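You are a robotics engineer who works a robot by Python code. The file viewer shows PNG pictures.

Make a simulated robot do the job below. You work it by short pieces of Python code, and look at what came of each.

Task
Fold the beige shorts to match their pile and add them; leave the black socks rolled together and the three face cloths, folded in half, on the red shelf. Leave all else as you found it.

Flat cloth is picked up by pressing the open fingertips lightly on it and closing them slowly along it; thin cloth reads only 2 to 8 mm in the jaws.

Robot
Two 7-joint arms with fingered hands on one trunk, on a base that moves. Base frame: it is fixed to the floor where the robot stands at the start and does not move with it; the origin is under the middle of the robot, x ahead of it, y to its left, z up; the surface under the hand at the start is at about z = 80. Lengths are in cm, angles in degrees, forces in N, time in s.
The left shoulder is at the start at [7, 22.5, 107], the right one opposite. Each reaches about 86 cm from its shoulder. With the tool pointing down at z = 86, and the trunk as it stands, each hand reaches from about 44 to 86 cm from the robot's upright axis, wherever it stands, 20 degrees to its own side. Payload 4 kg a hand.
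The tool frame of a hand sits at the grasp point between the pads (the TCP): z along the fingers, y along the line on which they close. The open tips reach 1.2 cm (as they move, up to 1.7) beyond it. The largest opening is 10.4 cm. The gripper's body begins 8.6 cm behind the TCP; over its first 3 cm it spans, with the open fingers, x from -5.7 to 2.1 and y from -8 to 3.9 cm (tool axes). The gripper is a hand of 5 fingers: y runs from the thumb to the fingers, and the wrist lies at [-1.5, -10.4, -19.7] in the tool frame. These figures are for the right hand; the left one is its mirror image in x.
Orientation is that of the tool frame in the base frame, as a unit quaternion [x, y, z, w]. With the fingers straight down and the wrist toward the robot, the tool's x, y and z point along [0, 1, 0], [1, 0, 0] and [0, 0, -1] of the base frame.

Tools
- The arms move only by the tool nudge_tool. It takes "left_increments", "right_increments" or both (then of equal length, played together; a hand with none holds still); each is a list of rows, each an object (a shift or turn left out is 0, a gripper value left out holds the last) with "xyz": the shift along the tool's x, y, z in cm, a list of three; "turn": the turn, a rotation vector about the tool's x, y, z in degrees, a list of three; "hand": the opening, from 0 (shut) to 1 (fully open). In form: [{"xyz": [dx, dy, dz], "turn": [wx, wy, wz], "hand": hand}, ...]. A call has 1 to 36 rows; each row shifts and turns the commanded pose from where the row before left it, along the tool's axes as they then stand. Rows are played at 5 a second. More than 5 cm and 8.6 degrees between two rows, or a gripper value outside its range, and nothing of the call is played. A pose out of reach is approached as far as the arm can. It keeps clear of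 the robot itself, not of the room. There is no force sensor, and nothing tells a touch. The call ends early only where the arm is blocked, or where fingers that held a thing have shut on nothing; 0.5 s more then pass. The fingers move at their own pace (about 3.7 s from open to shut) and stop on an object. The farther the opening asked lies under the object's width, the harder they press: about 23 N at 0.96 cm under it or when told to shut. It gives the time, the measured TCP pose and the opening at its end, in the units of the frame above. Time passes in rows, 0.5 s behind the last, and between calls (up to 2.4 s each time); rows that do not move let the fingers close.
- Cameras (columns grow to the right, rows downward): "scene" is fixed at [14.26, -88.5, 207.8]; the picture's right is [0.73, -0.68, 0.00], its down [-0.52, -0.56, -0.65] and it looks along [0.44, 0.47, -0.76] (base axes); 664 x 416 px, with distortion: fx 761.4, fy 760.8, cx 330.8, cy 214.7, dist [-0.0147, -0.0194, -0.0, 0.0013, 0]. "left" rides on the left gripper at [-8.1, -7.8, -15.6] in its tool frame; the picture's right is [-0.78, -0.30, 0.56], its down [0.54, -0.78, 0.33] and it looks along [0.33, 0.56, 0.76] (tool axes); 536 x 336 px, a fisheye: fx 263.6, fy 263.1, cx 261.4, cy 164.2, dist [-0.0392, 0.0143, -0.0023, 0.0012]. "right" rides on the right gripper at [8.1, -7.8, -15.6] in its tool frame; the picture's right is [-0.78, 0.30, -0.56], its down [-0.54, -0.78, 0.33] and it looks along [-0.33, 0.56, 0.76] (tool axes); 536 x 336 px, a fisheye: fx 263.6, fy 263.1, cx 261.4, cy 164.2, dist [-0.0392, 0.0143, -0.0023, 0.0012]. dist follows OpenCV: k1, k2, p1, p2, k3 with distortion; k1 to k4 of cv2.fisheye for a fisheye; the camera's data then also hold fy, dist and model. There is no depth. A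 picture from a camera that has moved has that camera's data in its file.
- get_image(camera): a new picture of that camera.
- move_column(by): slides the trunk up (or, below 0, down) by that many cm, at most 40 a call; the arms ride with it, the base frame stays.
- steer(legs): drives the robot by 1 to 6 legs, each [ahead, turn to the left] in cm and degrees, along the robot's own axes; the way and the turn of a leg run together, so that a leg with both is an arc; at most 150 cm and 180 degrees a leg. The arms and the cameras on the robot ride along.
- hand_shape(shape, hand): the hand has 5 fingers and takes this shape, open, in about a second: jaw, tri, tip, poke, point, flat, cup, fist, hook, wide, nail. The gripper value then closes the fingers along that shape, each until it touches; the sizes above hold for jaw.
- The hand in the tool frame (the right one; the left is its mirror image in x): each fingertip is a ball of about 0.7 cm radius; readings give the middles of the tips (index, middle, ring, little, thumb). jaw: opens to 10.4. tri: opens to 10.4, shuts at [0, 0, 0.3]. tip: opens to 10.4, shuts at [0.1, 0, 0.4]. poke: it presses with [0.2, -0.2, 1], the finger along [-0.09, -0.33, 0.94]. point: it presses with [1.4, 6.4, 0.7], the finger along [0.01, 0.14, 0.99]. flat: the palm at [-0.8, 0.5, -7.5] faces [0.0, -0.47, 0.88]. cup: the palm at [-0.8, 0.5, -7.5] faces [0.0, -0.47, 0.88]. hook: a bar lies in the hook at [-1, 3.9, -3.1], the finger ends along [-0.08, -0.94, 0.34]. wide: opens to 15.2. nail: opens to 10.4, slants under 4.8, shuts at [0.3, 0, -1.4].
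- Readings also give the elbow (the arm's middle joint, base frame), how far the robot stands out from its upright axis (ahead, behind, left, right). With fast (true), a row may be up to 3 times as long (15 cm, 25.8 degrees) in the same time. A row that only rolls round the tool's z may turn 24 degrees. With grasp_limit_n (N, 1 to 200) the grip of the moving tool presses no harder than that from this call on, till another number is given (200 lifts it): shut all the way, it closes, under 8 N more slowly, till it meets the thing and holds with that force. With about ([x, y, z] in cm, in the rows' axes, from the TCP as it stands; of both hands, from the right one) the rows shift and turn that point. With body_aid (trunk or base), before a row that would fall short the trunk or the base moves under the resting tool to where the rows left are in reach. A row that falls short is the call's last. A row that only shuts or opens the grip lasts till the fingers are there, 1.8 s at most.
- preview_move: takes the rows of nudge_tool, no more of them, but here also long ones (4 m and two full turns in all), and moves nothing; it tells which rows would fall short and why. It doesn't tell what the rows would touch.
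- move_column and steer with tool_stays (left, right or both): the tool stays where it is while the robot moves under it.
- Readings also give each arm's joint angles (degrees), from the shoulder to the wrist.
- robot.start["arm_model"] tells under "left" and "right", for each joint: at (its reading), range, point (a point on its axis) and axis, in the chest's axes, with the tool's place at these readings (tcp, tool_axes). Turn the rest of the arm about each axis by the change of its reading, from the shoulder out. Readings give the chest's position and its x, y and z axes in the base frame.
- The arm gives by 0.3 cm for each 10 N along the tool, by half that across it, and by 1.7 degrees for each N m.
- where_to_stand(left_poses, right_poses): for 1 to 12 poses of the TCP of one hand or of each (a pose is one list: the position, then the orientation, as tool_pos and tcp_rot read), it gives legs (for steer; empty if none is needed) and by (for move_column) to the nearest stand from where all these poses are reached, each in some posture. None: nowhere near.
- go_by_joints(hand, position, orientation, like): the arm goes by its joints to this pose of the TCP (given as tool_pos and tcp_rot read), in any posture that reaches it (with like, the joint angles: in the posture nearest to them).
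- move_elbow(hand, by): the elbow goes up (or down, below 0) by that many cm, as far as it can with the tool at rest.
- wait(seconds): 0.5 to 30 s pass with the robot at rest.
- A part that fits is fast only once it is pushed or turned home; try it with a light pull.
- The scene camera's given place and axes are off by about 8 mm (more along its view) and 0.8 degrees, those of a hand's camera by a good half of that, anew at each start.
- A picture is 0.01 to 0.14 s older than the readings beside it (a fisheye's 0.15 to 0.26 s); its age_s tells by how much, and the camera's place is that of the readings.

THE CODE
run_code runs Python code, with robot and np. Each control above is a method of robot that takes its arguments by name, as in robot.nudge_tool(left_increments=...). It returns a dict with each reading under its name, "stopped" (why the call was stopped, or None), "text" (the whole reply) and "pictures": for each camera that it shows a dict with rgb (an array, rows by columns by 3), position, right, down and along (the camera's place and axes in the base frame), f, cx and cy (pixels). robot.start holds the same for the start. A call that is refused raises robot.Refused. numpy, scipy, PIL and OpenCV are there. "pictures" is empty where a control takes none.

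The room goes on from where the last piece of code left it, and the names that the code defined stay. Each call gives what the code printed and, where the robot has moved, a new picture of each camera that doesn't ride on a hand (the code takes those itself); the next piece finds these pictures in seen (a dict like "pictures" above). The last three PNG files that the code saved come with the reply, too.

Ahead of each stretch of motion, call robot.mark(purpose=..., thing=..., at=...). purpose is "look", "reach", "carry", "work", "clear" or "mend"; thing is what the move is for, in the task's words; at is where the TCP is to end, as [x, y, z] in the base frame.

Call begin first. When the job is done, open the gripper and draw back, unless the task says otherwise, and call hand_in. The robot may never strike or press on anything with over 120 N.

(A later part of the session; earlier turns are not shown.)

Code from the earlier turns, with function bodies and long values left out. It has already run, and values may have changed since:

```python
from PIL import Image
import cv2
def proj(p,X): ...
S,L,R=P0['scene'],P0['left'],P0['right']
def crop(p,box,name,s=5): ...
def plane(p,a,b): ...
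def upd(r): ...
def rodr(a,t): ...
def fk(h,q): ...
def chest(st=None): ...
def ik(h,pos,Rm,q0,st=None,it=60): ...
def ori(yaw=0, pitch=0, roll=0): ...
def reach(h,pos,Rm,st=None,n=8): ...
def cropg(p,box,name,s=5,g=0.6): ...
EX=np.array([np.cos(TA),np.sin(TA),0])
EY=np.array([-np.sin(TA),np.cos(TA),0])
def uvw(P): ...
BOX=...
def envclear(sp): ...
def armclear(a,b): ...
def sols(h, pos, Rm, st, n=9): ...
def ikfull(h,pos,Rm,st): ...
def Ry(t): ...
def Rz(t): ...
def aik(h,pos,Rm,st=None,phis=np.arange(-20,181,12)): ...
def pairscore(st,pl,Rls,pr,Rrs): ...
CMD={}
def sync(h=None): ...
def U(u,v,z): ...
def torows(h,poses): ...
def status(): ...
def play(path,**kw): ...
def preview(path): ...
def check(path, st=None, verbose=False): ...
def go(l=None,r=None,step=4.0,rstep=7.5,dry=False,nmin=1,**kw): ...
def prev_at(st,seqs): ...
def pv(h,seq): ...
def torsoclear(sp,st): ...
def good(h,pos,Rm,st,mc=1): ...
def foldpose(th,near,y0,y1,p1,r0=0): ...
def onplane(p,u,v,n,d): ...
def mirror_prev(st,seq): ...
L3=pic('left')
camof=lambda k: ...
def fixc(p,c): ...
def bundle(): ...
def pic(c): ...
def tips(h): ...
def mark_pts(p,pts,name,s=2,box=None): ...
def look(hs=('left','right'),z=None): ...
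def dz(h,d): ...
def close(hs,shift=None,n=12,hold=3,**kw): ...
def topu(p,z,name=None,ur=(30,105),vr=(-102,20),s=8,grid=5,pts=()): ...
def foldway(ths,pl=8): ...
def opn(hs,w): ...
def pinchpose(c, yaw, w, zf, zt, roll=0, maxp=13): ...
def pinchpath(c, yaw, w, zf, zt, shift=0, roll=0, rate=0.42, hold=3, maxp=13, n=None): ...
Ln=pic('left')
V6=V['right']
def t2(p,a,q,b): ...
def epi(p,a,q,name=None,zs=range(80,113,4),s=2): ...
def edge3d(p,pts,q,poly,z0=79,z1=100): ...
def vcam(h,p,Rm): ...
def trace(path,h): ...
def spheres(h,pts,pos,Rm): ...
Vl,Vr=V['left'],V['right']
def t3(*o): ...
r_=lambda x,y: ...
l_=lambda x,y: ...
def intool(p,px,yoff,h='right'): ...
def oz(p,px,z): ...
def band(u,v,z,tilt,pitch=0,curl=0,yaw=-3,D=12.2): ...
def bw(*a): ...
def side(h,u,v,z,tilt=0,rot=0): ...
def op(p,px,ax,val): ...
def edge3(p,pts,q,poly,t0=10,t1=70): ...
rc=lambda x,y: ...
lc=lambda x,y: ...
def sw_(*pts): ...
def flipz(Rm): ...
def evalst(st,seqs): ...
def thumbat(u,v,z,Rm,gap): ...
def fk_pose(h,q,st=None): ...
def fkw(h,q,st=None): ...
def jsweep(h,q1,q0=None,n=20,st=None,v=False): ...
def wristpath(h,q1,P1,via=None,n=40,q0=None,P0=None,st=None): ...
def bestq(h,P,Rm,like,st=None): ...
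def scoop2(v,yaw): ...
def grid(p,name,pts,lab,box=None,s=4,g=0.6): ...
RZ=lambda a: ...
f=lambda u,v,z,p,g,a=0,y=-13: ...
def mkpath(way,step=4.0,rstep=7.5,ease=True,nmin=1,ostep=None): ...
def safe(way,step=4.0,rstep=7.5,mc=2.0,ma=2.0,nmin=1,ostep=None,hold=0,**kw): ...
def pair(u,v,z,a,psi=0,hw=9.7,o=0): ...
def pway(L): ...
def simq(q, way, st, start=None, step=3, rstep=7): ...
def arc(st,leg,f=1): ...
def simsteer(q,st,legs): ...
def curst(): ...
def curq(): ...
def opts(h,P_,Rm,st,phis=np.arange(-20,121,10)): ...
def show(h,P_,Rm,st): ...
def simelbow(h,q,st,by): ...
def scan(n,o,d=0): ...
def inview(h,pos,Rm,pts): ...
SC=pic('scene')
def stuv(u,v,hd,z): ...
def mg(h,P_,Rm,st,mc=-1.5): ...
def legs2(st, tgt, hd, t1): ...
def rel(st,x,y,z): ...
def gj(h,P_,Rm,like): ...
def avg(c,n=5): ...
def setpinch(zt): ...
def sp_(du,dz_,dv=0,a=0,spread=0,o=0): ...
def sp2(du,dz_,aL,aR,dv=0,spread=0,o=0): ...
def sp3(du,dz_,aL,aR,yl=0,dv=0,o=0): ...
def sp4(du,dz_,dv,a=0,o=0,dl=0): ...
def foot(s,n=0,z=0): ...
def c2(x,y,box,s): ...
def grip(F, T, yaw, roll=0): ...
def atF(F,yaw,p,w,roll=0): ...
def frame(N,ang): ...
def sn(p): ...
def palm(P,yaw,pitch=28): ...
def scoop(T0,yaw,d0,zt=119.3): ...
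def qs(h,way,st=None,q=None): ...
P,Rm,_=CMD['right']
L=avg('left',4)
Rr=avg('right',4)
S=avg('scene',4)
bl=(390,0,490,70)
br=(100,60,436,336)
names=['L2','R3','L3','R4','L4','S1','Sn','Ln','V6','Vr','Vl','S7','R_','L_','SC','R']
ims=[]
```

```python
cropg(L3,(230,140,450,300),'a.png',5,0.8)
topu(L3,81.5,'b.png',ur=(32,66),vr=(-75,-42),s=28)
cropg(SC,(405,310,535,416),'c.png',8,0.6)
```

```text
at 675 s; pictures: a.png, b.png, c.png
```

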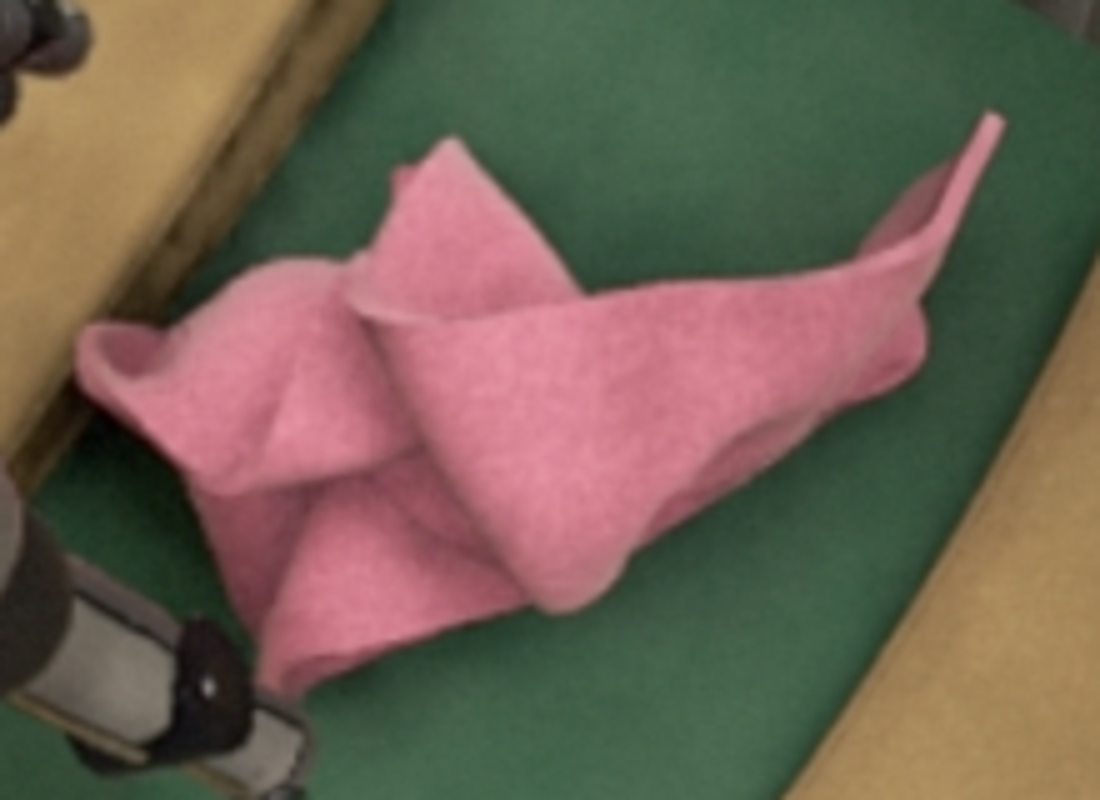

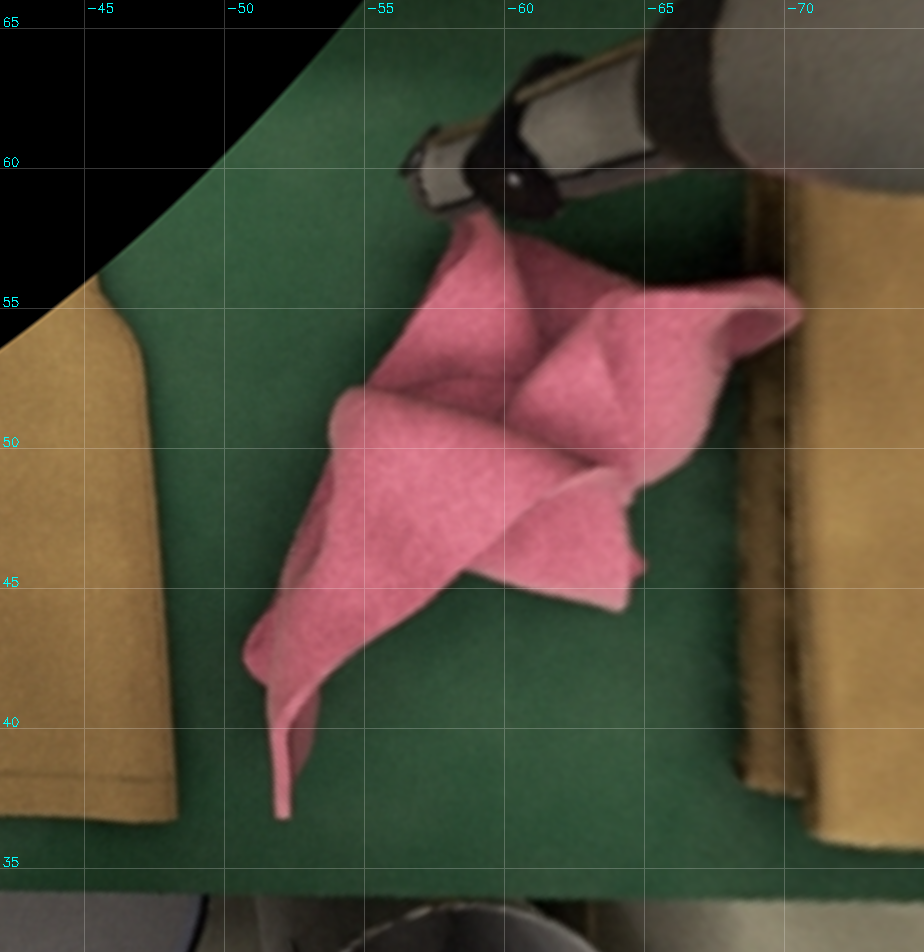

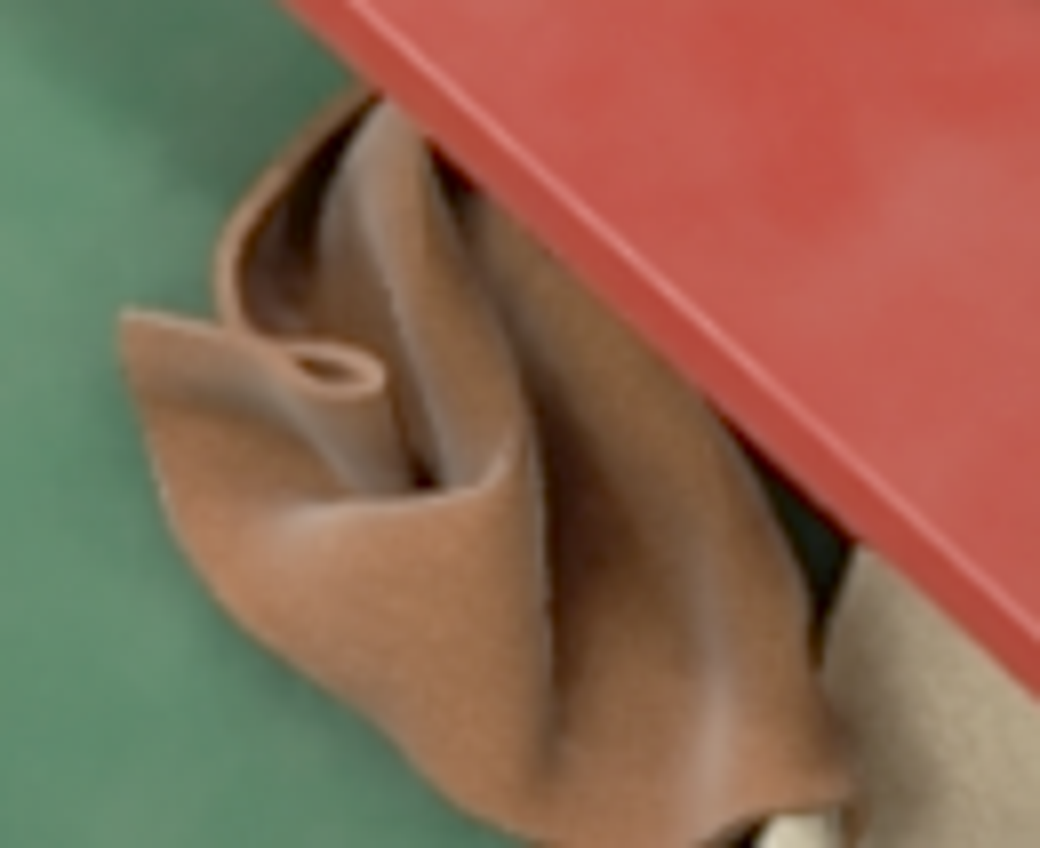

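```python
def around(p,X,hw,s,name=None,g=0.6):
    c=proj(p,np.array([X],float))[0]; x0=int(c[0]-hw); y0=int(c[1]-hw); box=(x0,y0,x0+2*hw,y0+2*hw)
    a=(255*(p['rgb']/255.)**g).astype(np.uint8); im=Image.fromarray(a).crop(box).resize((2*hw*s,2*hw*s),Image.BICUBIC)
    if name: im.save(name)
    return np.array(im),box
ims=[];bxs={}
for n in ['V6','Vr','R','Ln']:
    im,b=around(globals()[n],U(84,-50,83),60,5); ims.append(im); bxs[n]=b
Image.fromarray(np.vstack([np.hstack(ims[:2]),np.hstack(ims[2:])])).save('a.png'); print(bxs)
```

```text
{'V6': (264, 40, 384, 160), 'Vr': (408, 122, 528, 242), 'R': (164, 77, 284, 197), 'Ln': (63, 50, 183, 170)}
at 675 s; pictures: a.png
```

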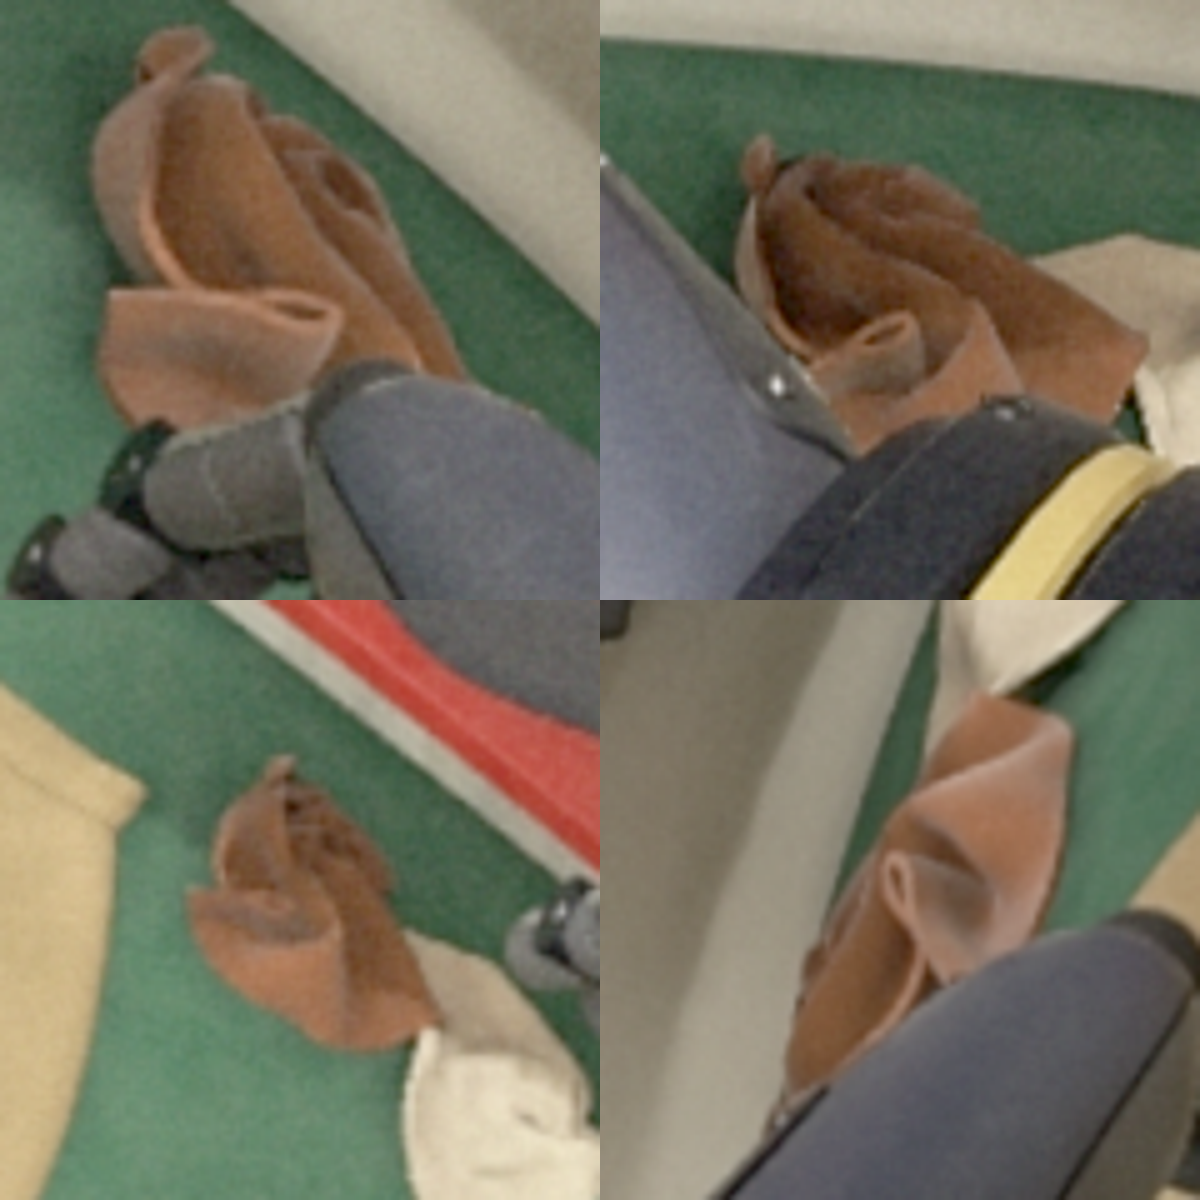

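```python
bsc=(405,310,535,416)
def T(*o): return t3(*[(p,c2(x,y,b,s)) for p,(x,y),b,s in o])
print('corner',T((SC,(122,314),bsc,8),(V6,(108,291),bxs['V6'],5),(R,(188,290),bxs['R'],5)))
print('loop',T((SC,(383,378),bsc,8),(V6,(340,312),bxs['V6'],5),(Vr,(312,315),bxs['Vr'],5),(Ln,(295,252),bxs['Ln'],5)))
print('far corner',T((V6,(205,38),bxs['V6'],5),(Vr,(163,137),bxs['Vr'],5),(R,(287,157),bxs['R'],5)))
print('right',T((SC,(850,790),bsc,8),(Vr,(548,342),bxs['Vr'],5),(R,(440,420),bxs['R'],5),(Ln,(378,95),bxs['Ln'],5)))
print('peak',T((SC,(515,425),bsc,8),(Vr,(375,302),bxs['Vr'],5),(R,(335,315),bxs['R'],5)))
for xy in [(170,520),(230,610),(350,700),(460,800)]: print(op(SC,c2(*xy,bsc,8),2,80.4))
topu(R,81.5,'a.png',ur=(55,100),vr=(-85,-35),s=20)
```

```text
corner (array([ 79.2, -43.1,  82.9]), [0.06, 0.07, 0.07])
loop (array([ 81.4, -49.2,  85.3]), [0.24, 0.13, 0.06, 0.28])
far corner (array([ 91.3, -43.6,  84.6]), [0.46, 0.08, 0.42])
right (array([ 82.8, -62.3,  83. ]), [0.33, 0.29, 0.26, 0.36])
peak (array([ 82.5, -51.9,  85.7]), [0.28, 0.53, 0.36])
[ 77.5 -46.9  80.4]
[ 77.  -49.4  80.4]
[ 77.5 -52.8  80.4]
[ 77.6 -56.1  80.4]
at 675 s; pictures: a.png
```

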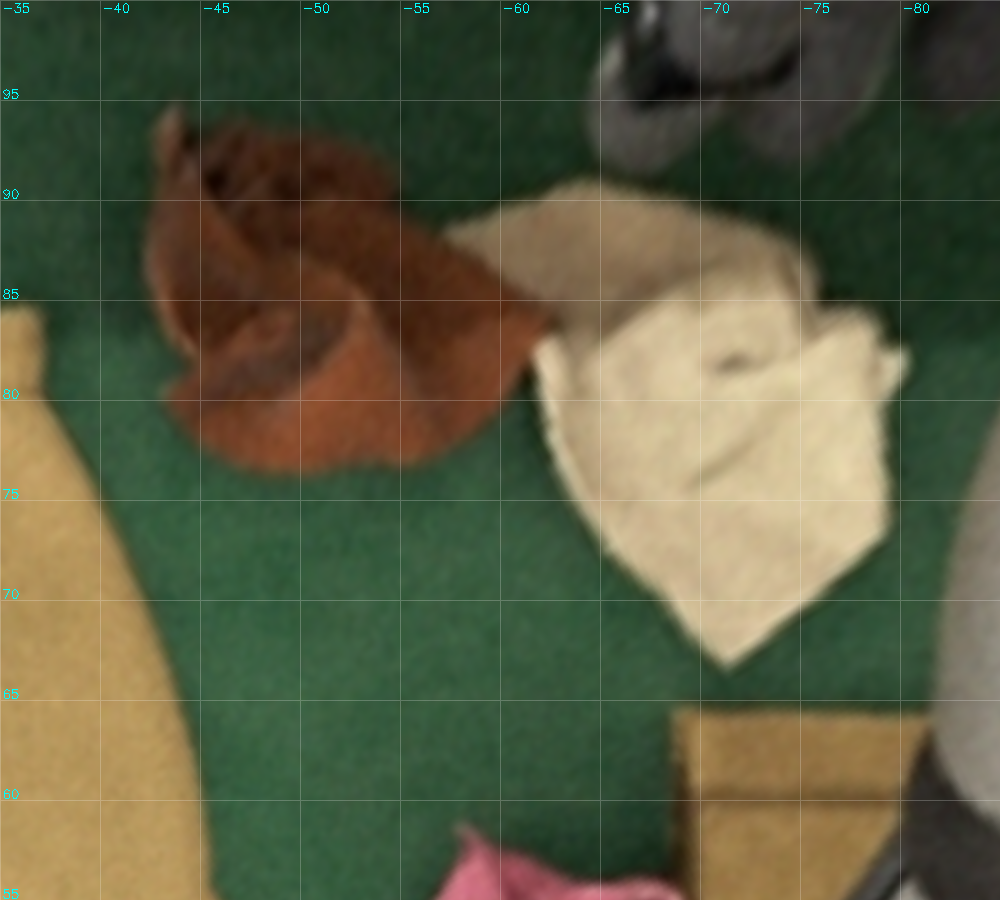

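```python
st0=curst(); q0=curq()
w1={'right':[(U(80,-58,129),ori(5,28),6),(U(77,-48,128),ori(12,38),6)]}
q1,w=simq(q0,w1,st0); print(q1,w, uvw(fkw('right',q1['right'],st0)[2][3]).round())
for el in (0,-6):
    qq=dict(q1)
    if el: qq['right']=simelbow('right',q1['right'],st0,el)
    st1,w=simsteer(qq,st0,[[-13,0]]); print(el,st1,w,uvw(fkw('right',qq['right'],st1)[2][3]).round())
st2=(*st1[:3],126)
for h in q1: print(h,uvw(fkw(h,q1[h],st2)[0]).round(1))
w2={'left':[(U(68,-18,100),ori(-65,38),5),(U(78.5,-34,88),ori(-95,48),4),(U(79,-44.5,82.5),ori(-100,50),4)],
    'right':[(U(61,-47,105),ori(25,35),5),(U(60,-49,100),ori(30,35),5),(U(60,-49,100),ori(30,35),5)]}
q2,w=simq(q1,w2,st2); print(q2,w)
w3={'left':[(U(72,-36,85),ori(-80,48),0),(U(54,-15,83),ori(-45,45),0)],'right':[(U(55,-50,100),ori(30,35),5),(U(53,-42,90),ori(35,25),5)]}
q3,w=simq(q2,w3,st2); print(q3,w)
```

```text
{'left': array([ 60.2,  81.1, -59.2, 135.6,  44.2, -41. ,  49.4]), 'right': array([ 14.67693815,  48.2395809 , -12.89164144, 130.99403986,
        34.76178842, -48.04568495,  23.12879531])} {'left': (19.3, 'torso', 0), 'left_lim': (8, 0), 'right': (5.2, 'sideshelf', 6), 'right_lim': (13, 8), 'arms': (34.2, 8)} [ 34. -69. 123.]
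0 (np.float64(13.154081190460527), np.float64(-19.157148019369128), -12.0, 143.94) {'left': (19.4, 'brL', np.float64(0.0)), 'right': (-4.3, 'sideshelf', np.float64(0.91)), 'base': (np.float64(4.8), 'leg')} [ 21. -67. 123.]
-6 (np.float64(13.154081190460527), np.float64(-19.157148019369128), -12.0, 143.94) {'left': (19.4, 'brL', np.float64(0.0)), 'right': (2.3, 'sideshelf', np.float64(0.91)), 'base': (np.float64(4.8), 'leg')} [ 23. -60. 117.]
left [ 67.   -3.9 113.2]
right [ 64.2 -46.  110.1]
{'left': array([  54.30189323,  -15.57877751, -140.91708534,   12.98259253,
         45.3169207 ,   76.28410675,   69.60846371]), 'right': array([  8.108435  ,  72.2190721 , -28.09147855, 117.79601035,
        97.9761071 , -11.85071539, -34.37770857])} {'left': (-2.4, 'table', 19), 'left_lim': (1, 14), 'right': (-0.5, 'sideshelf', 13), 'right_lim': (13, 0), 'arms': (22.3, 15), 'left_un': (35.7, 18)}
{'left': array([  31.55683153,   52.74203849, -101.82028565,  111.65899118,
        100.3420383 ,   52.28457683,  -55.77372471]), 'right': array([ -2.55090613,  62.16331862, -30.73050767, 122.9821334 ,
        57.36393182, -19.23408031, -10.1986032 ])} {'left': (1.8, 'table', 0), 'left_lim': (6, 0), 'right': (-2.8, 'sideshelf', 10), 'right_lim': (19, 8), 'arms': (13.5, 0)}
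at 675 s; pictures: none, as the robot has not moved
```

```python
def simstay(q,st,st1,hs=('left','right'),n=14):
    q=dict(q); T_={h:fkw(h,q[h],st)[:2] for h in q}; w={}
    for f in np.linspace(0,1,n)[1:]:
        s=tuple(np.array(st)*(1-f)+np.array(st1)*f)
        for h in q:
            if h in hs: q[h],e,pts=ik(h,*T_[h],q[h],s); P_,Rm=T_[h]
            else: P_,Rm,pts=fkw(h,q[h],s); e=0
            sp=spheres(h,pts,P_,Rm); c=envclear(sp); c['torso']=round(torsoclear(sp,s),1); k=min(c,key=c.get)
            if c[k]<w.get(h,(99,))[0]: w[h]=(c[k],k,round(float(f),2))
            if e>0.2: w[h+'_un']=round(e,1)
    return q,w
def show(t,q,w,st): print(t,{h[0]:(q[h].round().astype(int).tolist(),uvw(fkw(h,q[h],st)[2][3]).round().astype(int).tolist()) for h in q},w)
for back,cz in [(6,116),(9,114)]:
    print('=====',back,cz)
    sA=(*st0[:3],cz+10); q1,w=simstay(q0,st0,sA); show('col',q1,w,sA)
    sB,w=simsteer(q1,sA,[[-back,0]]); print(w,[uvw(fkw(h,q1[h],sB)[0]).round() for h in q1])
    w2={'left':[(U(66,-6,127),ori(-35,32),5),(U(63,-10,118),ori(-45,36),5)],'right':[(U(68,-60,127),ori(5,30),6),(U(63,-52,117),ori(20,36),5)]}
    q2,w=simq(q1,w2,sB); show('back',q2,w,sB)
    sC=(*sB[:3],cz); q2,w=simstay(q2,sB,sC,hs=()); 
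    w3={'left':[(U(68,-20,97),ori(-70,42),5),(U(78.5,-34,88),ori(-92,48),4),(U(79,-44.5,82.5),ori(-95,50),4)],
        'right':[(U(62,-53,103),ori(25,35),5),(U(62,-54,100),ori(30,35),5),(U(62,-54,100),ori(30,35),5)]}
    q3,w=simq(q2,w3,sC); show('pinch',q3,w,sC)
    w4={'left':[(U(72,-36,85),ori(-80,48),0),(U(60,-18,83),ori(-45,45),0),(U(60,-18,83),ori(-45,45),0)],'right':[(U(58,-52,100),ori(30,35),5),(U(60,-44,90),ori(35,20),5),(U(61,-41,81),ori(35,8),5)]}
    q4,w=simq(q3,w4,sC); show('drag',q4,w,sC)
    w5={'left':[(U(62,-22,90),ori(-40,45),0),(U(63,-24,104),ori(-35,45),0)],'right':[(U(62,-44,90),ori(35,30),0),(U(63,-46,104),ori(30,45),0)]}
    q5,w=simq(q4,w5,sC); show('lift',q5,w,sC)
    sD=(*sC[:3],140); q5,w=simstay(q5,sC,sD,hs=()); show('up',q5,w,sD)
    w6={'left':[(U(80,-28,132),ori(-35,45),0),(U(98,-30,131),ori(-35,45),0),(U(88,-30,120),ori(-35,45),0)],'right':[(U(80,-50,132),ori(30,45),0),(U(98,-52,131),ori(30,45),0),(U(88,-52,120),ori(30,45),0)]}
    q6,w=simq(q5,w6,sD); show('fold',q6,w,sD)
```

```text
===== 6 116
col {'l': ([86, 70, -47, 125, 77, -67, 35], [55, 29, 126]), 'r': ([79, 46, -26, 79, 58, -94, 3], [50, -70, 123])} {'left': (19.3, 'torso', 0.08), 'right': (6.3, 'upper', 0.08)}
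{'left': (19.4, 'brL', np.float64(0.0)), 'right': (6.3, 'upper', np.float64(0.0)), 'base': (np.float64(4.8), 'leg')} [array([ 74.,  -5., 131.]), array([ 78., -68., 129.])]
back {'l': ([91, 88, -83, 143, 70, -29, 33], [40, 34, 126]), 'r': ([5, 48, 21, 136, 72, -63, 0], [24, -68, 105])} {'left': (7.8, 'torso', 9), 'left_lim': (1, 4), 'right': (2.4, 'sideshelf', 5), 'right_lim': (8, 9), 'arms': (37.7, 10), 'left_un': (4.3, 10)}
pinch {'l': ([65, 1, -103, 33, 17, 51, 56], [61, -5, 102]), 'r': ([-5, 43, 25, 127, 88, -62, -27], [21, -66, 92])} {'left': (1.3, 'table', 16), 'left_lim': (1, 0), 'right': (5.8, 'red', 0), 'right_lim': (8, 0), 'arms': (24.1, 16)}
drag {'l': ([-26, 31, -24, 131, -4, -13, 19], [23, 19, 89]), 'r': ([3, 36, -16, 126, 47, -68, -12], [25, -62, 89])} {'left': (1.8, 'table', 0), 'left_lim': (13, 11), 'right': (4.0, 'table', 15), 'right_lim': (7, 7), 'arms': (20.4, 15)}
lift {'l': ([-5, -21, -30, 143, -14, -65, -14], [29, -11, 86]), 'r': ([-2, 42, 15, 137, 77, -49, -15], [22, -65, 92])} {'left': (-0.2, 'torso', 9), 'left_lim': (1, 5), 'right': (5.2, 'table', 0), 'right_lim': (7, 9), 'arms': (20.2, 1), 'left_un': (4.1, 9)}
up {'l': ([-5, -21, -30, 143, -14, -65, -14], [29, -11, 110]), 'r': ([-2, 42, 15, 137, 77, -49, -15], [22, -65, 116])} {'left': (-0.2, 'torso', 0.08), 'right': (-0.2, 'sideshelf', 1.0)}
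fold {'l': ([24, -17, -7, 97, 11, -43, -22], [44, -10, 112]), 'r': ([38, 27, -11, 75, 89, -48, -54], [41, -61, 118])} {'left': (0.5, 'torso', 0), 'left_lim': (1, 0), 'right': (-0.3, 'sideshelf', 0), 'right_lim': (9, 0), 'arms': (17.9, 0)}
===== 9 114
col {'l': ([89, 68, -46, 123, 78, -71, 34], [56, 28, 125]), 'r': ([82, 45, -26, 76, 58, -96, 2], [50, -70, 123])} {'left': (19.3, 'torso', 0.08), 'right': (6.3, 'upper', 0.08)}
{'left': (19.4, 'brL', np.float64(0.0)), 'right': (6.3, 'upper', np.float64(0.0)), 'base': (np.float64(4.8), 'leg')} [array([ 71.,  -5., 131.]), array([ 75., -67., 129.])]
back {'l': ([76, 83, -62, 143, 61, -37, 43], [39, 33, 123]), 'r': ([15, 52, 13, 131, 72, -62, 3], [24, -69, 105])} {'left': (10.7, 'torso', 9), 'left_lim': (1, 5), 'right': (3.4, 'sideshelf', 4), 'right_lim': (13, 9), 'arms': (38.8, 9), 'left_un': (2.2, 9)}
pinch {'l': ([67, -12, -127, 7, 39, 65, 62], [56, -11, 100]), 'r': ([3, 47, 18, 122, 88, -60, -24], [21, -67, 92])} {'left': (1.3, 'table', 16), 'left_lim': (1, 0), 'right': (5.8, 'red', 0), 'right_lim': (13, 0), 'arms': (24.1, 16)}
drag {'l': ([-22, 24, -18, 132, 24, -20, -10], [21, 16, 85]), 'r': ([12, 39, -21, 122, 51, -68, -9], [25, -63, 89])} {'left': (1.2, 'table', 9), 'left_lim': (12, 12), 'right': (4.0, 'table', 15), 'right_lim': (12, 5), 'arms': (20.4, 15)}
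lift {'l': ([7, -19, -25, 143, -7, -76, -12], [32, -10, 84]), 'r': ([7, 46, 8, 132, 76, -48, -11], [23, -67, 92])} {'left': (-2.3, 'table', 9), 'left_lim': (1, 6), 'right': (5.2, 'table', 0), 'right_lim': (12, 8), 'arms': (20.2, 1), 'left_un': (2.0, 9)}
up {'l': ([7, -19, -25, 143, -7, -76, -12], [32, -10, 110]), 'r': ([7, 46, 8, 132, 76, -48, -11], [23, -67, 118])} {'left': (-0.4, 'table', 0.08), 'right': (-2.2, 'sideshelf', 1.0)}
fold {'l': ([29, -15, -6, 89, 13, -40, -22], [44, -9, 113]), 'r': ([43, 25, -12, 66, 91, -48, -60], [41, -59, 120])} {'left': (1.1, 'torso', 0), 'left_lim': (3, 0), 'right': (-2.1, 'sideshelf', 0), 'right_lim': (14, 0), 'arms': (19.9, 0)}
at 675 s; pictures: none, as the robot has not moved
```

```python
for cz,el in [(116,0),(112,0)]:
    print('=====',cz)
    q1,w=simq(q0,{'right':[(U(82,-66,128),ori(3,40),5)]},st0); show('r',q1,w,st0)
    sA=(*st0[:3],cz); q1,w=simstay(q1,st0,sA,hs=('right',)); show('col',q1,w,sA)
    for yw,ro in [(-100,0),(-100,15),(-100,-15),(-115,0)]:
        w3={'left':[(U(79,-20,95),ori(-70,42),5),(U(79,-35,86),ori(yw,48,ro),4),(U(79,-44.5,82.5),ori(yw,50,ro),4)]}
        q3,w=simq(q1,w3,sA); show('pinch %d %d'%(yw,ro),q3,w,sA); print(ori(yw,50,ro)[:,1].round(2),ori(yw,50,ro)[:,2].round(2))
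    w3={'left':[(U(79,-20,95),ori(-70,42),5),(U(79,-35,86),ori(-100,48),4),(U(79,-44.5,82.5),ori(-100,50),4),(U(77,-36,85),ori(-85,48),0),(U(75,-28,85),ori(-70,48),0)]}
    q3,w=simq(q1,w3,sA); show('pull',q3,w,sA)
    sB,w=simsteer(q3,sA,[[-20,0]]); print(sB,w,[uvw(fkw(h,q3[h],sB)[0]).round() for h in q1])
    w4={'left':[(U(54,-18,83),ori(-45,45),0),(U(54,-18,83),ori(-45,45),0),(U(54,-18,83),ori(-45,45),0)],'right':[(U(57,-52,112),ori(20,35),5),(U(54,-44,92),ori(35,20),5),(U(55,-41,81),ori(35,8),5)]}
    q4,w=simq(q3,w4,sB); show('drag',q4,w,sB)
    w5={'left':[(U(58,-22,90),ori(-40,45),0),(U(64,-25,116),ori(-35,45),0)],'right':[(U(58,-44,90),ori(35,30),0),(U(64,-47,116),ori(30,45),0)]}
    q5,w=simq(q4,w5,sB); show('lift',q5,w,sB)
    sD=(*sB[:3],cz+16); q5,w=simstay(q5,sB,sD,hs=()); show('up',q5,w,sD)
    sE,w=simsteer(q5,sD,[[16,0]]); print(sE,w,[uvw(fkw(h,q5[h],sE)[0]).round() for h in q1])
    w6={'left':[(U(98,-28,131),ori(-35,45),0),(U(88,-28,120),ori(-35,45),0)],'right':[(U(98,-50,131),ori(30,45),0),(U(88,-50,120),ori(30,45),0)]}
    q6,w=simq(q5,w6,sE); show('fold',q6,w,sE)
```

```text
===== 116
r {'l': ([60, 81, -59, 136, 44, -41, 49], [49, 32, 141]), 'r': ([13, 57, -3, 107, 58, -33, 3], [32, -72, 127])} {'left': (19.3, 'torso', 0), 'left_lim': (8, 0), 'right': (3.5, 'sideshelf', 5), 'right_lim': (37, 4), 'arms': (42.8, 0)}
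col {'l': ([60, 81, -59, 136, 44, -41, 49], [49, 32, 114]), 'r': ([69, 56, -16, 97, 67, -70, 7], [44, -73, 111])} {'left': (11.2, 'red', 0.77), 'right': (3.7, 'sideshelf', 0.08)}
pinch -100 0 {'l': ([73, 6, -120, 53, 39, 48, 42], [68, -2, 105]), 'r': ([69, 56, -16, 97, 67, -70, 7], [44, -73, 111])} {'left': (1.3, 'table', 15), 'left_lim': (9, 0), 'right': (10.2, 'socks', 0), 'right_lim': (45, 0), 'arms': (36.9, 15)}
[-0.11 -0.63  0.77] [-0.13 -0.75 -0.64]
pinch -100 15 {'l': ([65, 15, -105, 69, 42, 29, 18], [67, 3, 102]), 'r': ([69, 56, -16, 97, 67, -70, 7], [44, -73, 111])} {'left': (1.2, 'table', 15), 'left_lim': (9, 0), 'right': (10.2, 'socks', 0), 'right_lim': (45, 0), 'arms': (37.8, 15)}
[-0.11 -0.63  0.77] [ 0.13 -0.77 -0.62]
pinch -100 -15 {'l': ([68, -8, -129, 19, 35, 74, 66], [66, -10, 102]), 'r': ([69, 56, -16, 97, 67, -70, 7], [44, -73, 111])} {'left': (1.2, 'table', 15), 'left_lim': (9, 0), 'right': (10.2, 'socks', 0), 'right_lim': (45, 0), 'arms': (34.8, 15)}
[-0.11 -0.63  0.77] [-0.38 -0.68 -0.62]
pinch -115 0 {'l': ([67, -10, -128, 15, 31, 78, 59], [65, -11, 102]), 'r': ([69, 56, -16, 97, 67, -70, 7], [44, -73, 111])} {'left': (1.3, 'table', 16), 'left_lim': (9, 0), 'right': (10.2, 'socks', 0), 'right_lim': (45, 0), 'arms': (34.4, 16)}
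[-0.27 -0.58  0.77] [-0.32 -0.69 -0.64]
pull {'l': ([33, 45, -68, 109, 61, 2, -13], [55, 20, 96]), 'r': ([69, 56, -16, 97, 67, -70, 7], [44, -73, 111])} {'left': (1.7, 'table', 14), 'left_lim': (9, 0), 'right': (10.2, 'socks', 0), 'right_lim': (45, 0), 'arms': (37.1, 14)}
(np.float64(6.307047985323887), np.float64(-17.701766183644814), -12.0, 116) {'left': (4.0, 'table', np.float64(0.0)), 'right': (5.8, 'sideshelf', np.float64(1.0)), 'base': (np.float64(4.8), 'leg')} [array([ 55., -25.,  85.]), array([ 62., -63., 128.])]
drag {'l': ([-13, 20, -20, 122, 30, -21, -16], [14, 15, 85]), 'r': ([23, 44, -34, 110, 57, -57, -9], [18, -64, 94])} {'left': (2.4, 'table', 6), 'left_lim': (22, 7), 'right': (4.0, 'table', 18), 'right_lim': (21, 10), 'arms': (20.4, 18)}
lift {'l': ([40, -17, -13, 123, 1, -84, -5], [37, -10, 93]), 'r': ([48, 49, -17, 106, 82, -50, -10], [24, -67, 102])} {'left': (1.7, 'table', 9), 'left_lim': (6, 12), 'right': (5.2, 'table', 0), 'right_lim': (33, 1), 'arms': (20.3, 1)}
up {'l': ([40, -17, -13, 123, 1, -84, -5], [37, -10, 109]), 'r': ([48, 49, -17, 106, 82, -50, -10], [24, -67, 118])} {'left': (6.8, 'red', 0.08), 'right': (-1.5, 'sideshelf', 1.0)}
(np.float64(21.95740959706478), np.float64(-21.028353236728965), -12.0, 132) {'left': (10.1, 'red', np.float64(1.0)), 'right': (-1.5, 'sideshelf', np.float64(0.0)), 'base': (np.float64(5.7), 'leg')} [array([ 80., -27., 132.]), array([ 80., -49., 132.])]
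fold {'l': ([29, -13, -9, 107, 9, -58, -13], [49, -9, 105]), 'r': ([43, 37, -21, 88, 86, -43, -34], [43, -65, 114])} {'left': (0.8, 'brL', 12), 'left_lim': (6, 0), 'right': (2.4, 'red', 12), 'right_lim': (40, 0), 'arms': (21.1, 0)}
===== 112
r {'l': ([60, 81, -59, 136, 44, -41, 49], [49, 32, 141]), 'r': ([13, 57, -3, 107, 58, -33, 3], [32, -72, 127])} {'left': (19.3, 'torso', 0), 'left_lim': (8, 0), 'right': (3.5, 'sideshelf', 5), 'right_lim': (37, 4), 'arms': (42.8, 0)}
col {'l': ([60, 81, -59, 136, 44, -41, 49], [49, 32, 110]), 'r': ([78, 53, -19, 92, 66, -74, 6], [46, -73, 110])} {'left': (11.2, 'red', 0.69), 'right': (3.7, 'sideshelf', 0.08)}
pinch -100 0 {'l': ([81, 7, -128, 61, 51, 47, 38], [70, -2, 106]), 'r': ([78, 53, -19, 92, 66, -74, 6], [46, -73, 110])} {'left': (1.3, 'table', 15), 'left_lim': (9, 0), 'right': (10.2, 'socks', 0), 'right_lim': (41, 0), 'arms': (36.7, 15)}
[-0.11 -0.63  0.77] [-0.13 -0.75 -0.64]
pinch -100 15 {'l': ([75, 15, -114, 76, 60, 30, 8], [69, 3, 103]), 'r': ([78, 53, -19, 92, 66, -74, 6], [46, -73, 110])} {'left': (1.2, 'table', 15), 'left_lim': (9, 0), 'right': (10.2, 'socks', 0), 'right_lim': (41, 0), 'arms': (37.6, 15)}
[-0.11 -0.63  0.77] [ 0.13 -0.77 -0.62]
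pinch -100 -15 {'l': ([78, -4, -135, 37, 45, 68, 62], [68, -8, 104]), 'r': ([78, 53, -19, 92, 66, -74, 6], [46, -73, 110])} {'left': (1.2, 'table', 15), 'left_lim': (9, 0), 'right': (10.2, 'socks', 0), 'right_lim': (41, 0), 'arms': (35.6, 15)}
[-0.11 -0.63  0.77] [-0.38 -0.68 -0.62]
pinch -115 0 {'l': ([78, -4, -135, 35, 42, 71, 55], [68, -8, 104]), 'r': ([78, 53, -19, 92, 66, -74, 6], [46, -73, 110])} {'left': (1.3, 'table', 16), 'left_lim': (9, 0), 'right': (10.2, 'socks', 0), 'right_lim': (41, 0), 'arms': (35.5, 16)}
[-0.27 -0.58  0.77] [-0.32 -0.69 -0.64]
pull {'l': ([58, 49, -93, 114, 107, 16, -46], [60, 21, 100]), 'r': ([78, 53, -19, 92, 66, -74, 6], [46, -73, 110])} {'left': (1.7, 'table', 14), 'left_lim': (9, 0), 'right': (10.2, 'socks', 0), 'right_lim': (41, 0), 'arms': (36.9, 14)}
(np.float64(6.307047985323887), np.float64(-17.701766183644814), -12.0, 112) {'left': (4.0, 'table', np.float64(0.0)), 'right': (7.3, 'sideshelf', np.float64(1.0)), 'base': (np.float64(4.8), 'leg')} [array([ 55., -25.,  85.]), array([ 62., -63., 128.])]
drag {'l': ([56, 55, -103, 128, 133, 49, -74], [38, 27, 100]), 'r': ([27, 46, -34, 113, 59, -61, -6], [19, -65, 92])} {'left': (2.4, 'table', 6), 'left_lim': (16, 6), 'right': (4.0, 'table', 18), 'right_lim': (21, 10), 'arms': (20.4, 18)}
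lift {'l': ([148, 26, -146, 119, 163, 36, -23], [37, 14, 137]), 'r': ([55, 47, -17, 104, 81, -55, -7], [26, -67, 100])} {'left': (2.1, 'torso', 9), 'left_lim': (1, 5), 'right': (5.2, 'table', 0), 'right_lim': (30, 0), 'arms': (20.3, 1), 'left_un': (21.4, 9)}
up {'l': ([148, 26, -146, 119, 163, 36, -23], [37, 14, 153]), 'r': ([55, 47, -17, 104, 81, -55, -7], [26, -67, 116])} {'left': (5.3, 'red', 0.08), 'right': (1.1, 'sideshelf', 1.0)}
(np.float64(21.95740959706478), np.float64(-21.028353236728965), -12.0, 128) {'left': (11.9, 'brL', np.float64(1.0)), 'right': (1.1, 'sideshelf', np.float64(0.0)), 'base': (np.float64(5.7), 'leg')} [array([ 81., -27., 132.]), array([ 80., -49., 132.])]
fold {'l': ([127, 19, -146, 107, 163, 45, -27], [61, 7, 146]), 'r': ([47, 38, -21, 88, 84, -46, -29], [44, -66, 111])} {'left': (0.8, 'brL', 12), 'left_lim': (1, 0), 'right': (2.4, 'red', 12), 'right_lim': (42, 0), 'arms': (21.1, 7), 'left_un': (2.2, 12)}
at 675 s; pictures: none, as the robot has not moved
```

```python
sA=(*st0[:3],116); q1,w=simstay(q0,st0,sA,hs=('right',)); show('col',q1,w,sA)
if 'right_un' not in w and abs(q1['right'][5])<110:
    robot.mark(purpose='reach',thing='brown face cloth',at=U(79,-44.5,82.5).tolist())
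    r=upd(robot.move_column(by=-28,tool_stays='right')); sync(); print(r['stopped']); status()
    look(('left','right'))
```

```text
col {'l': ([60, 81, -59, 136, 44, -41, 49], [49, 32, 114]), 'r': ([97, 40, -30, 63, 55, -101, -2], [53, -68, 121])} {'left': (11.2, 'red', 0.77), 'right': (6.3, 'upper', 0.08)}
None
left [ 79.56 -10.23 103.11] err [0. 0. 0.] 0.0 w 4.99 elbow [50.4, 28.8, 113.5] q [60.0, 81.0, -59.0, 136.0, 44.0, -41.0, 49.0]
right [ 80.27 -73.37 129.23] err [0. 0. 0.] 0.0 w 6.12 elbow [49.1, -70.6, 121.3] q [98.0, 40.0, -31.0, 62.0, 56.0, -100.0, -2.0]
base [25.87, -21.86, -12.0] chest [25.99, -22.09, 116.02] t 679.4
at 679 s; pictures: scene, a.png, b.png
```

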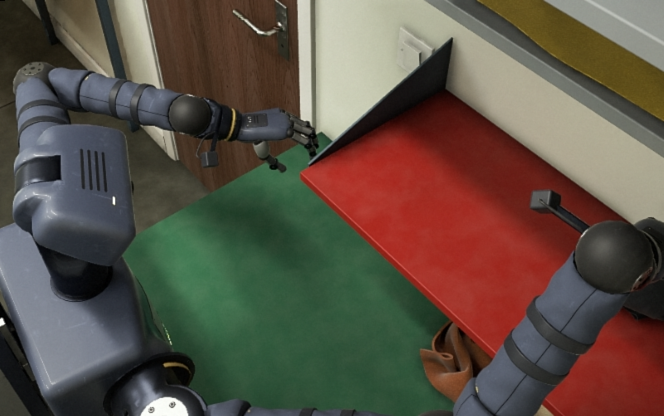

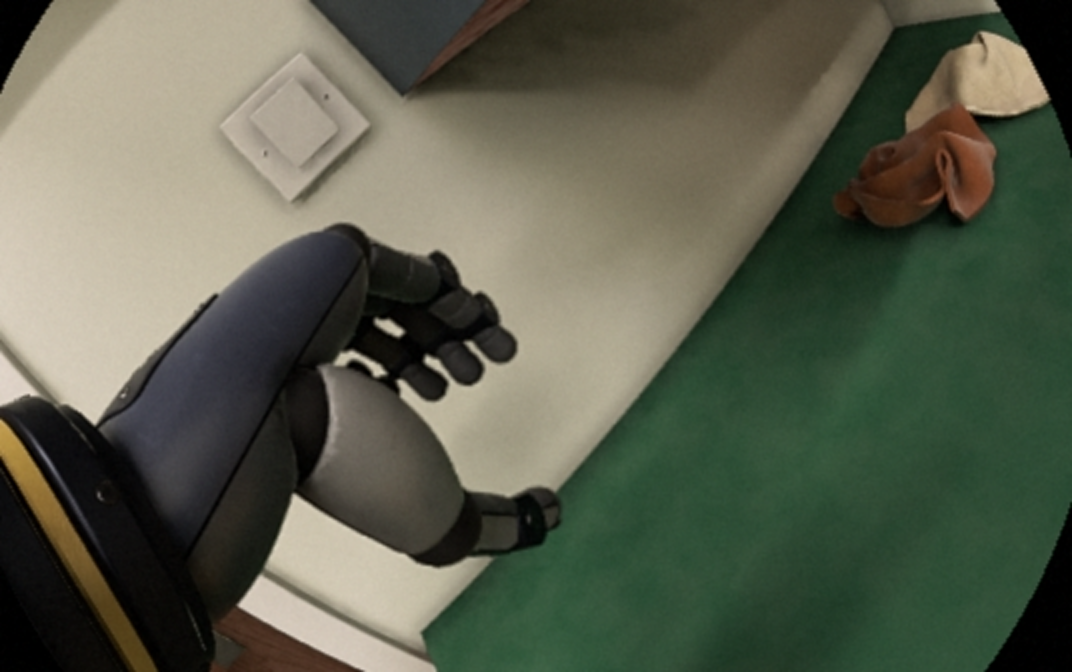

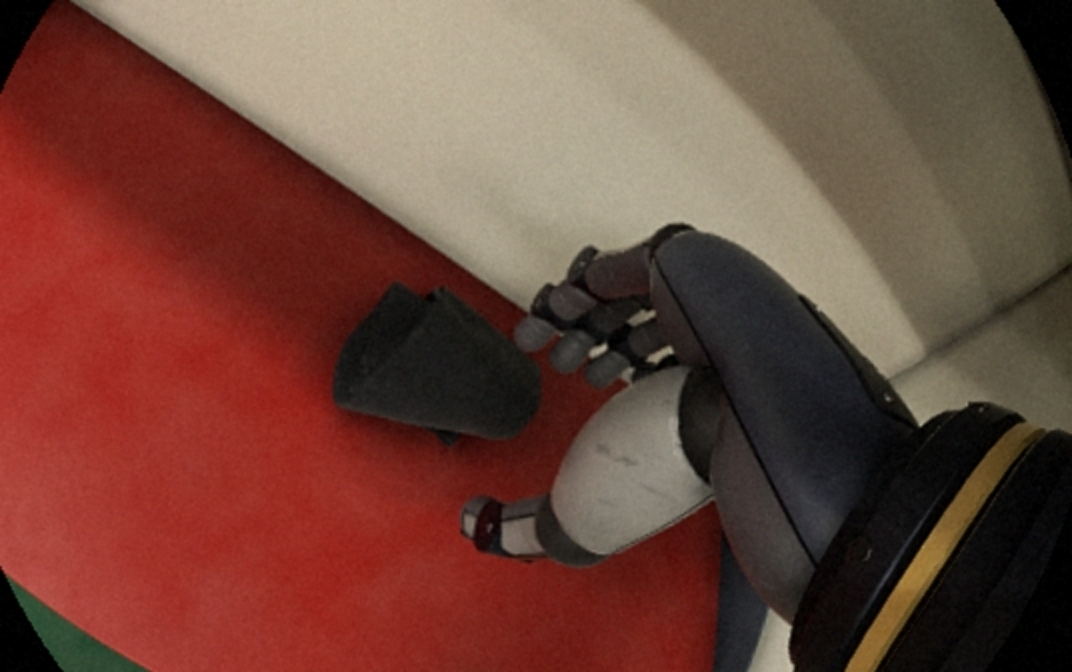

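```python
def RYZ(y,z):
    z=np.array(z,float); z=z[0]*EX+z[1]*EY+np.array([0,0,z[2]]); z/=np.linalg.norm(z)
    y=np.array(y,float); y=y[0]*EX+y[1]*EY+np.array([0,0,y[2]]); y-=z*(y@z); y/=np.linalg.norm(y); return np.c_[np.cross(y,z),y,z]
Rb=RYZ((-0.42,-0.66,0.62),(0.15,-0.72,-0.67))
ok=safe({'left':[(U(79,-20,95),ori(-72,40),4.5),(U(79,-35.5,86.5),Rb,3.6)]},step=3.5,rstep=7,mc=1,ostep=0.5)
L=avg('left',4); S=avg('scene',3)
im,bl=around(L,U(80,-47,83),100,5,'a.png'); im,bs=around(S,U(80,-45,83),60,7,'b.png'); print(bl,bs)
```

```text
(13, {'left': (6.1, 'table', 12), 'right': (6.2, 'upper', 0), 'arms': (37.3, 12)}, {'left': [70.0, 3.0, 113.0], 'right': [49.0, -71.0, 121.0]})
left [ 77.02 -39.66  86.39] err [ 0.02 -0.01 -0.11] 0.2 w 3.63 elbow [70.0, 3.1, 112.9] q [86.0, 23.0, -127.0, 80.0, 40.0, 40.0, 16.0]
right [ 80.28 -73.33 129.21] err [ 0.01  0.04 -0.02] 0.2 w 6.12 elbow [49.1, -70.6, 121.2] q [98.0, 40.0, -30.0, 62.0, 56.0, -100.0, -2.0]
base [25.87, -21.86, -12.0] chest [25.98, -22.07, 115.98] t 682.6
(182, 96, 382, 296) (369, 293, 489, 413)
at 683 s; pictures: scene, a.png, b.png
```

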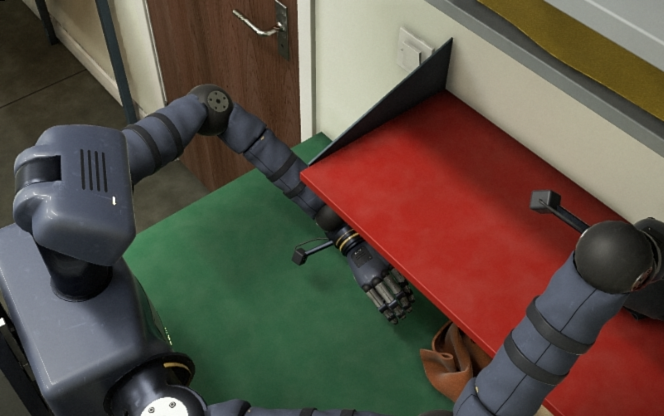

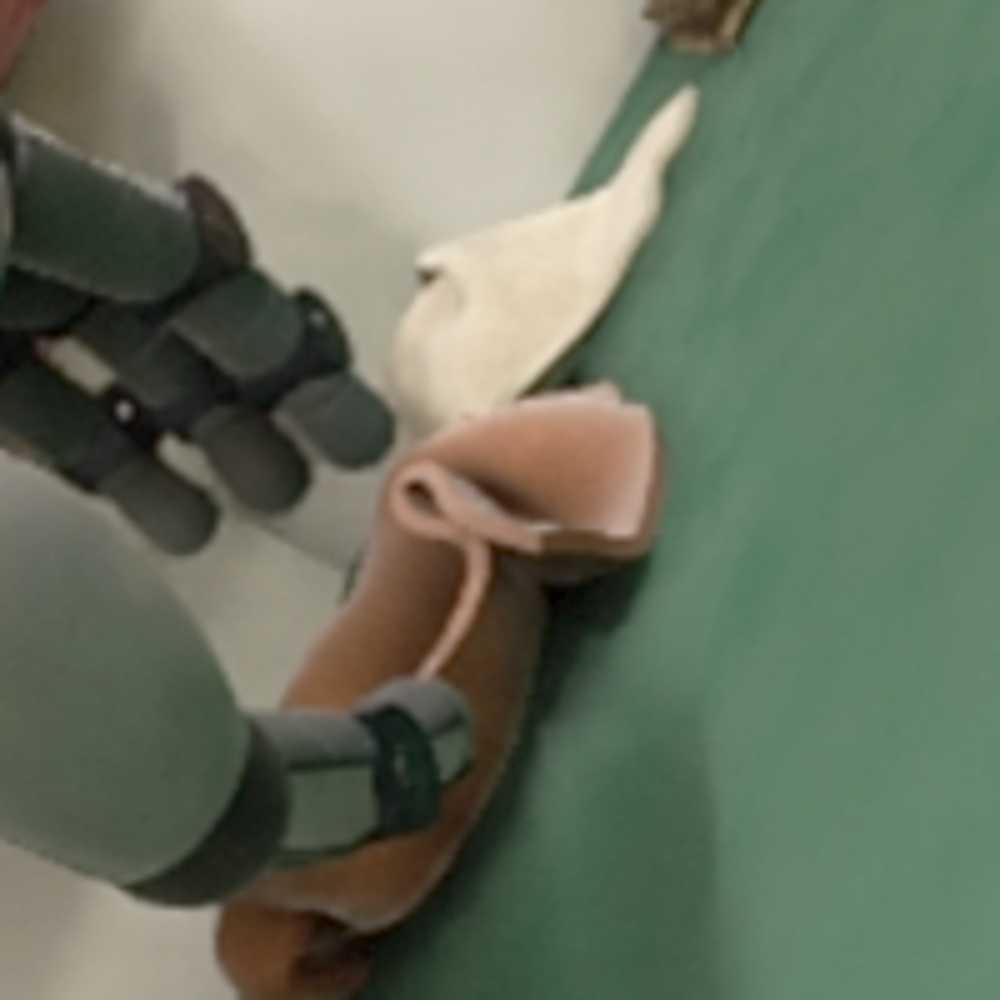

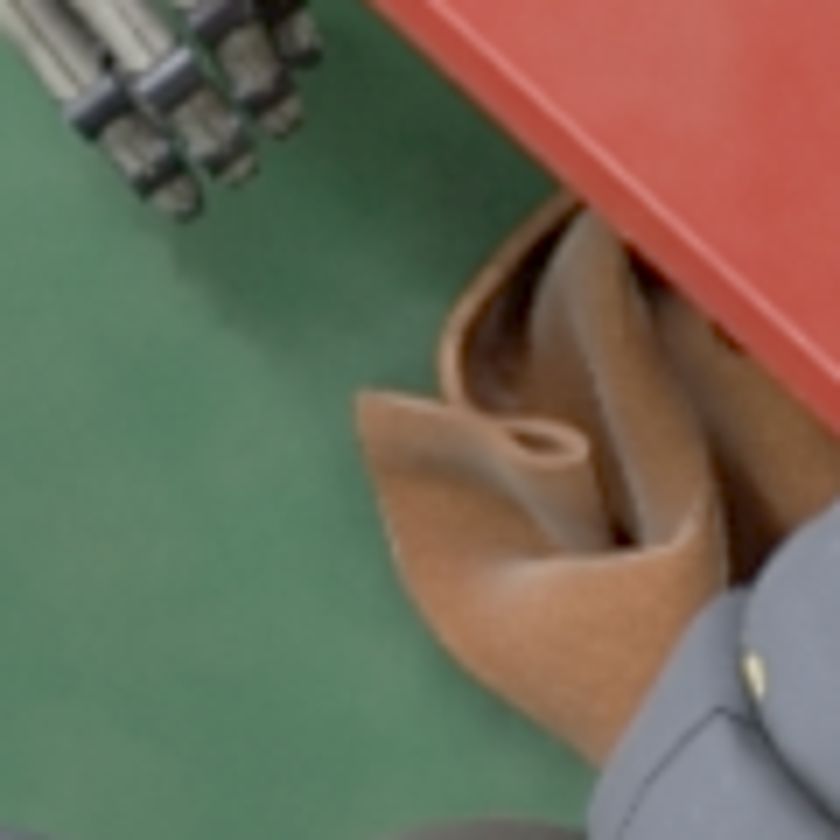

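```python
print('tip',T((L,(540,543),bl,5),(S,(360,397),bs,7)))
print('loop',T((L,(400,470),bl,5),(S,(586,445),bs,7)))
print('junction',T((L,(475,540),bl,5),(S,(462,412),bs,7)))
for xy in [(385,520),(400,575),(430,630)]: print('near edge',T((L,(648,540),bl,5),(S,xy,bs,7)))
for xy in [(445,365),(455,320)]: print('2nd',T((L,(478,580),bl,5),(S,xy,bs,7)),T((L,(440,660),bl,5),(S,xy,bs,7)))
print([uvw(t).round(1) for t in tips('left')])
# check the scene camera against the index tip
print(proj(S,tips('left')[:2]), np.array(bs[:2])+np.array([[183,200],[238,165]])/7)
```

```text
tip (array([ 79.4, -43.1,  82.7]), [0.01, 0.01])
loop (array([ 81.2, -49. ,  85.5]), [0.26, 0.26])
junction (array([ 80.7, -45.5,  83.5]), [0.04, 0.04])
near edge (array([ 78.6, -45.4,  80.1]), [0.13, 0.13])
near edge (array([ 78.5, -46.5,  79.6]), [0.56, 0.56])
near edge (array([ 78.6, -48. ,  79. ]), [0.86, 0.86])
2nd (array([ 81.3, -44.2,  83.3]), [0.23, 0.23]) (array([ 82.3, -43.8,  82.8]), [0.56, 0.56])
2nd (array([ 81.6, -43.7,  83.6]), [0.81, 0.81]) (array([ 82.7, -43.3,  83.1]), [0.03, 0.03])
[array([ 77.5, -37.2,  87.3]), array([ 79. , -37.7,  88.2]), array([ 80.4, -37.8,  89.1]), array([ 81.4, -37.3,  90.6]), array([ 80.2, -34. ,  84.6])]
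[[392.74171361 320.78192224]
 [400.99682864 315.58736453]] [[395.14285714 321.57142857]
 [403.         316.57142857]]
at 683 s; pictures: none, as the robot has not moved
```

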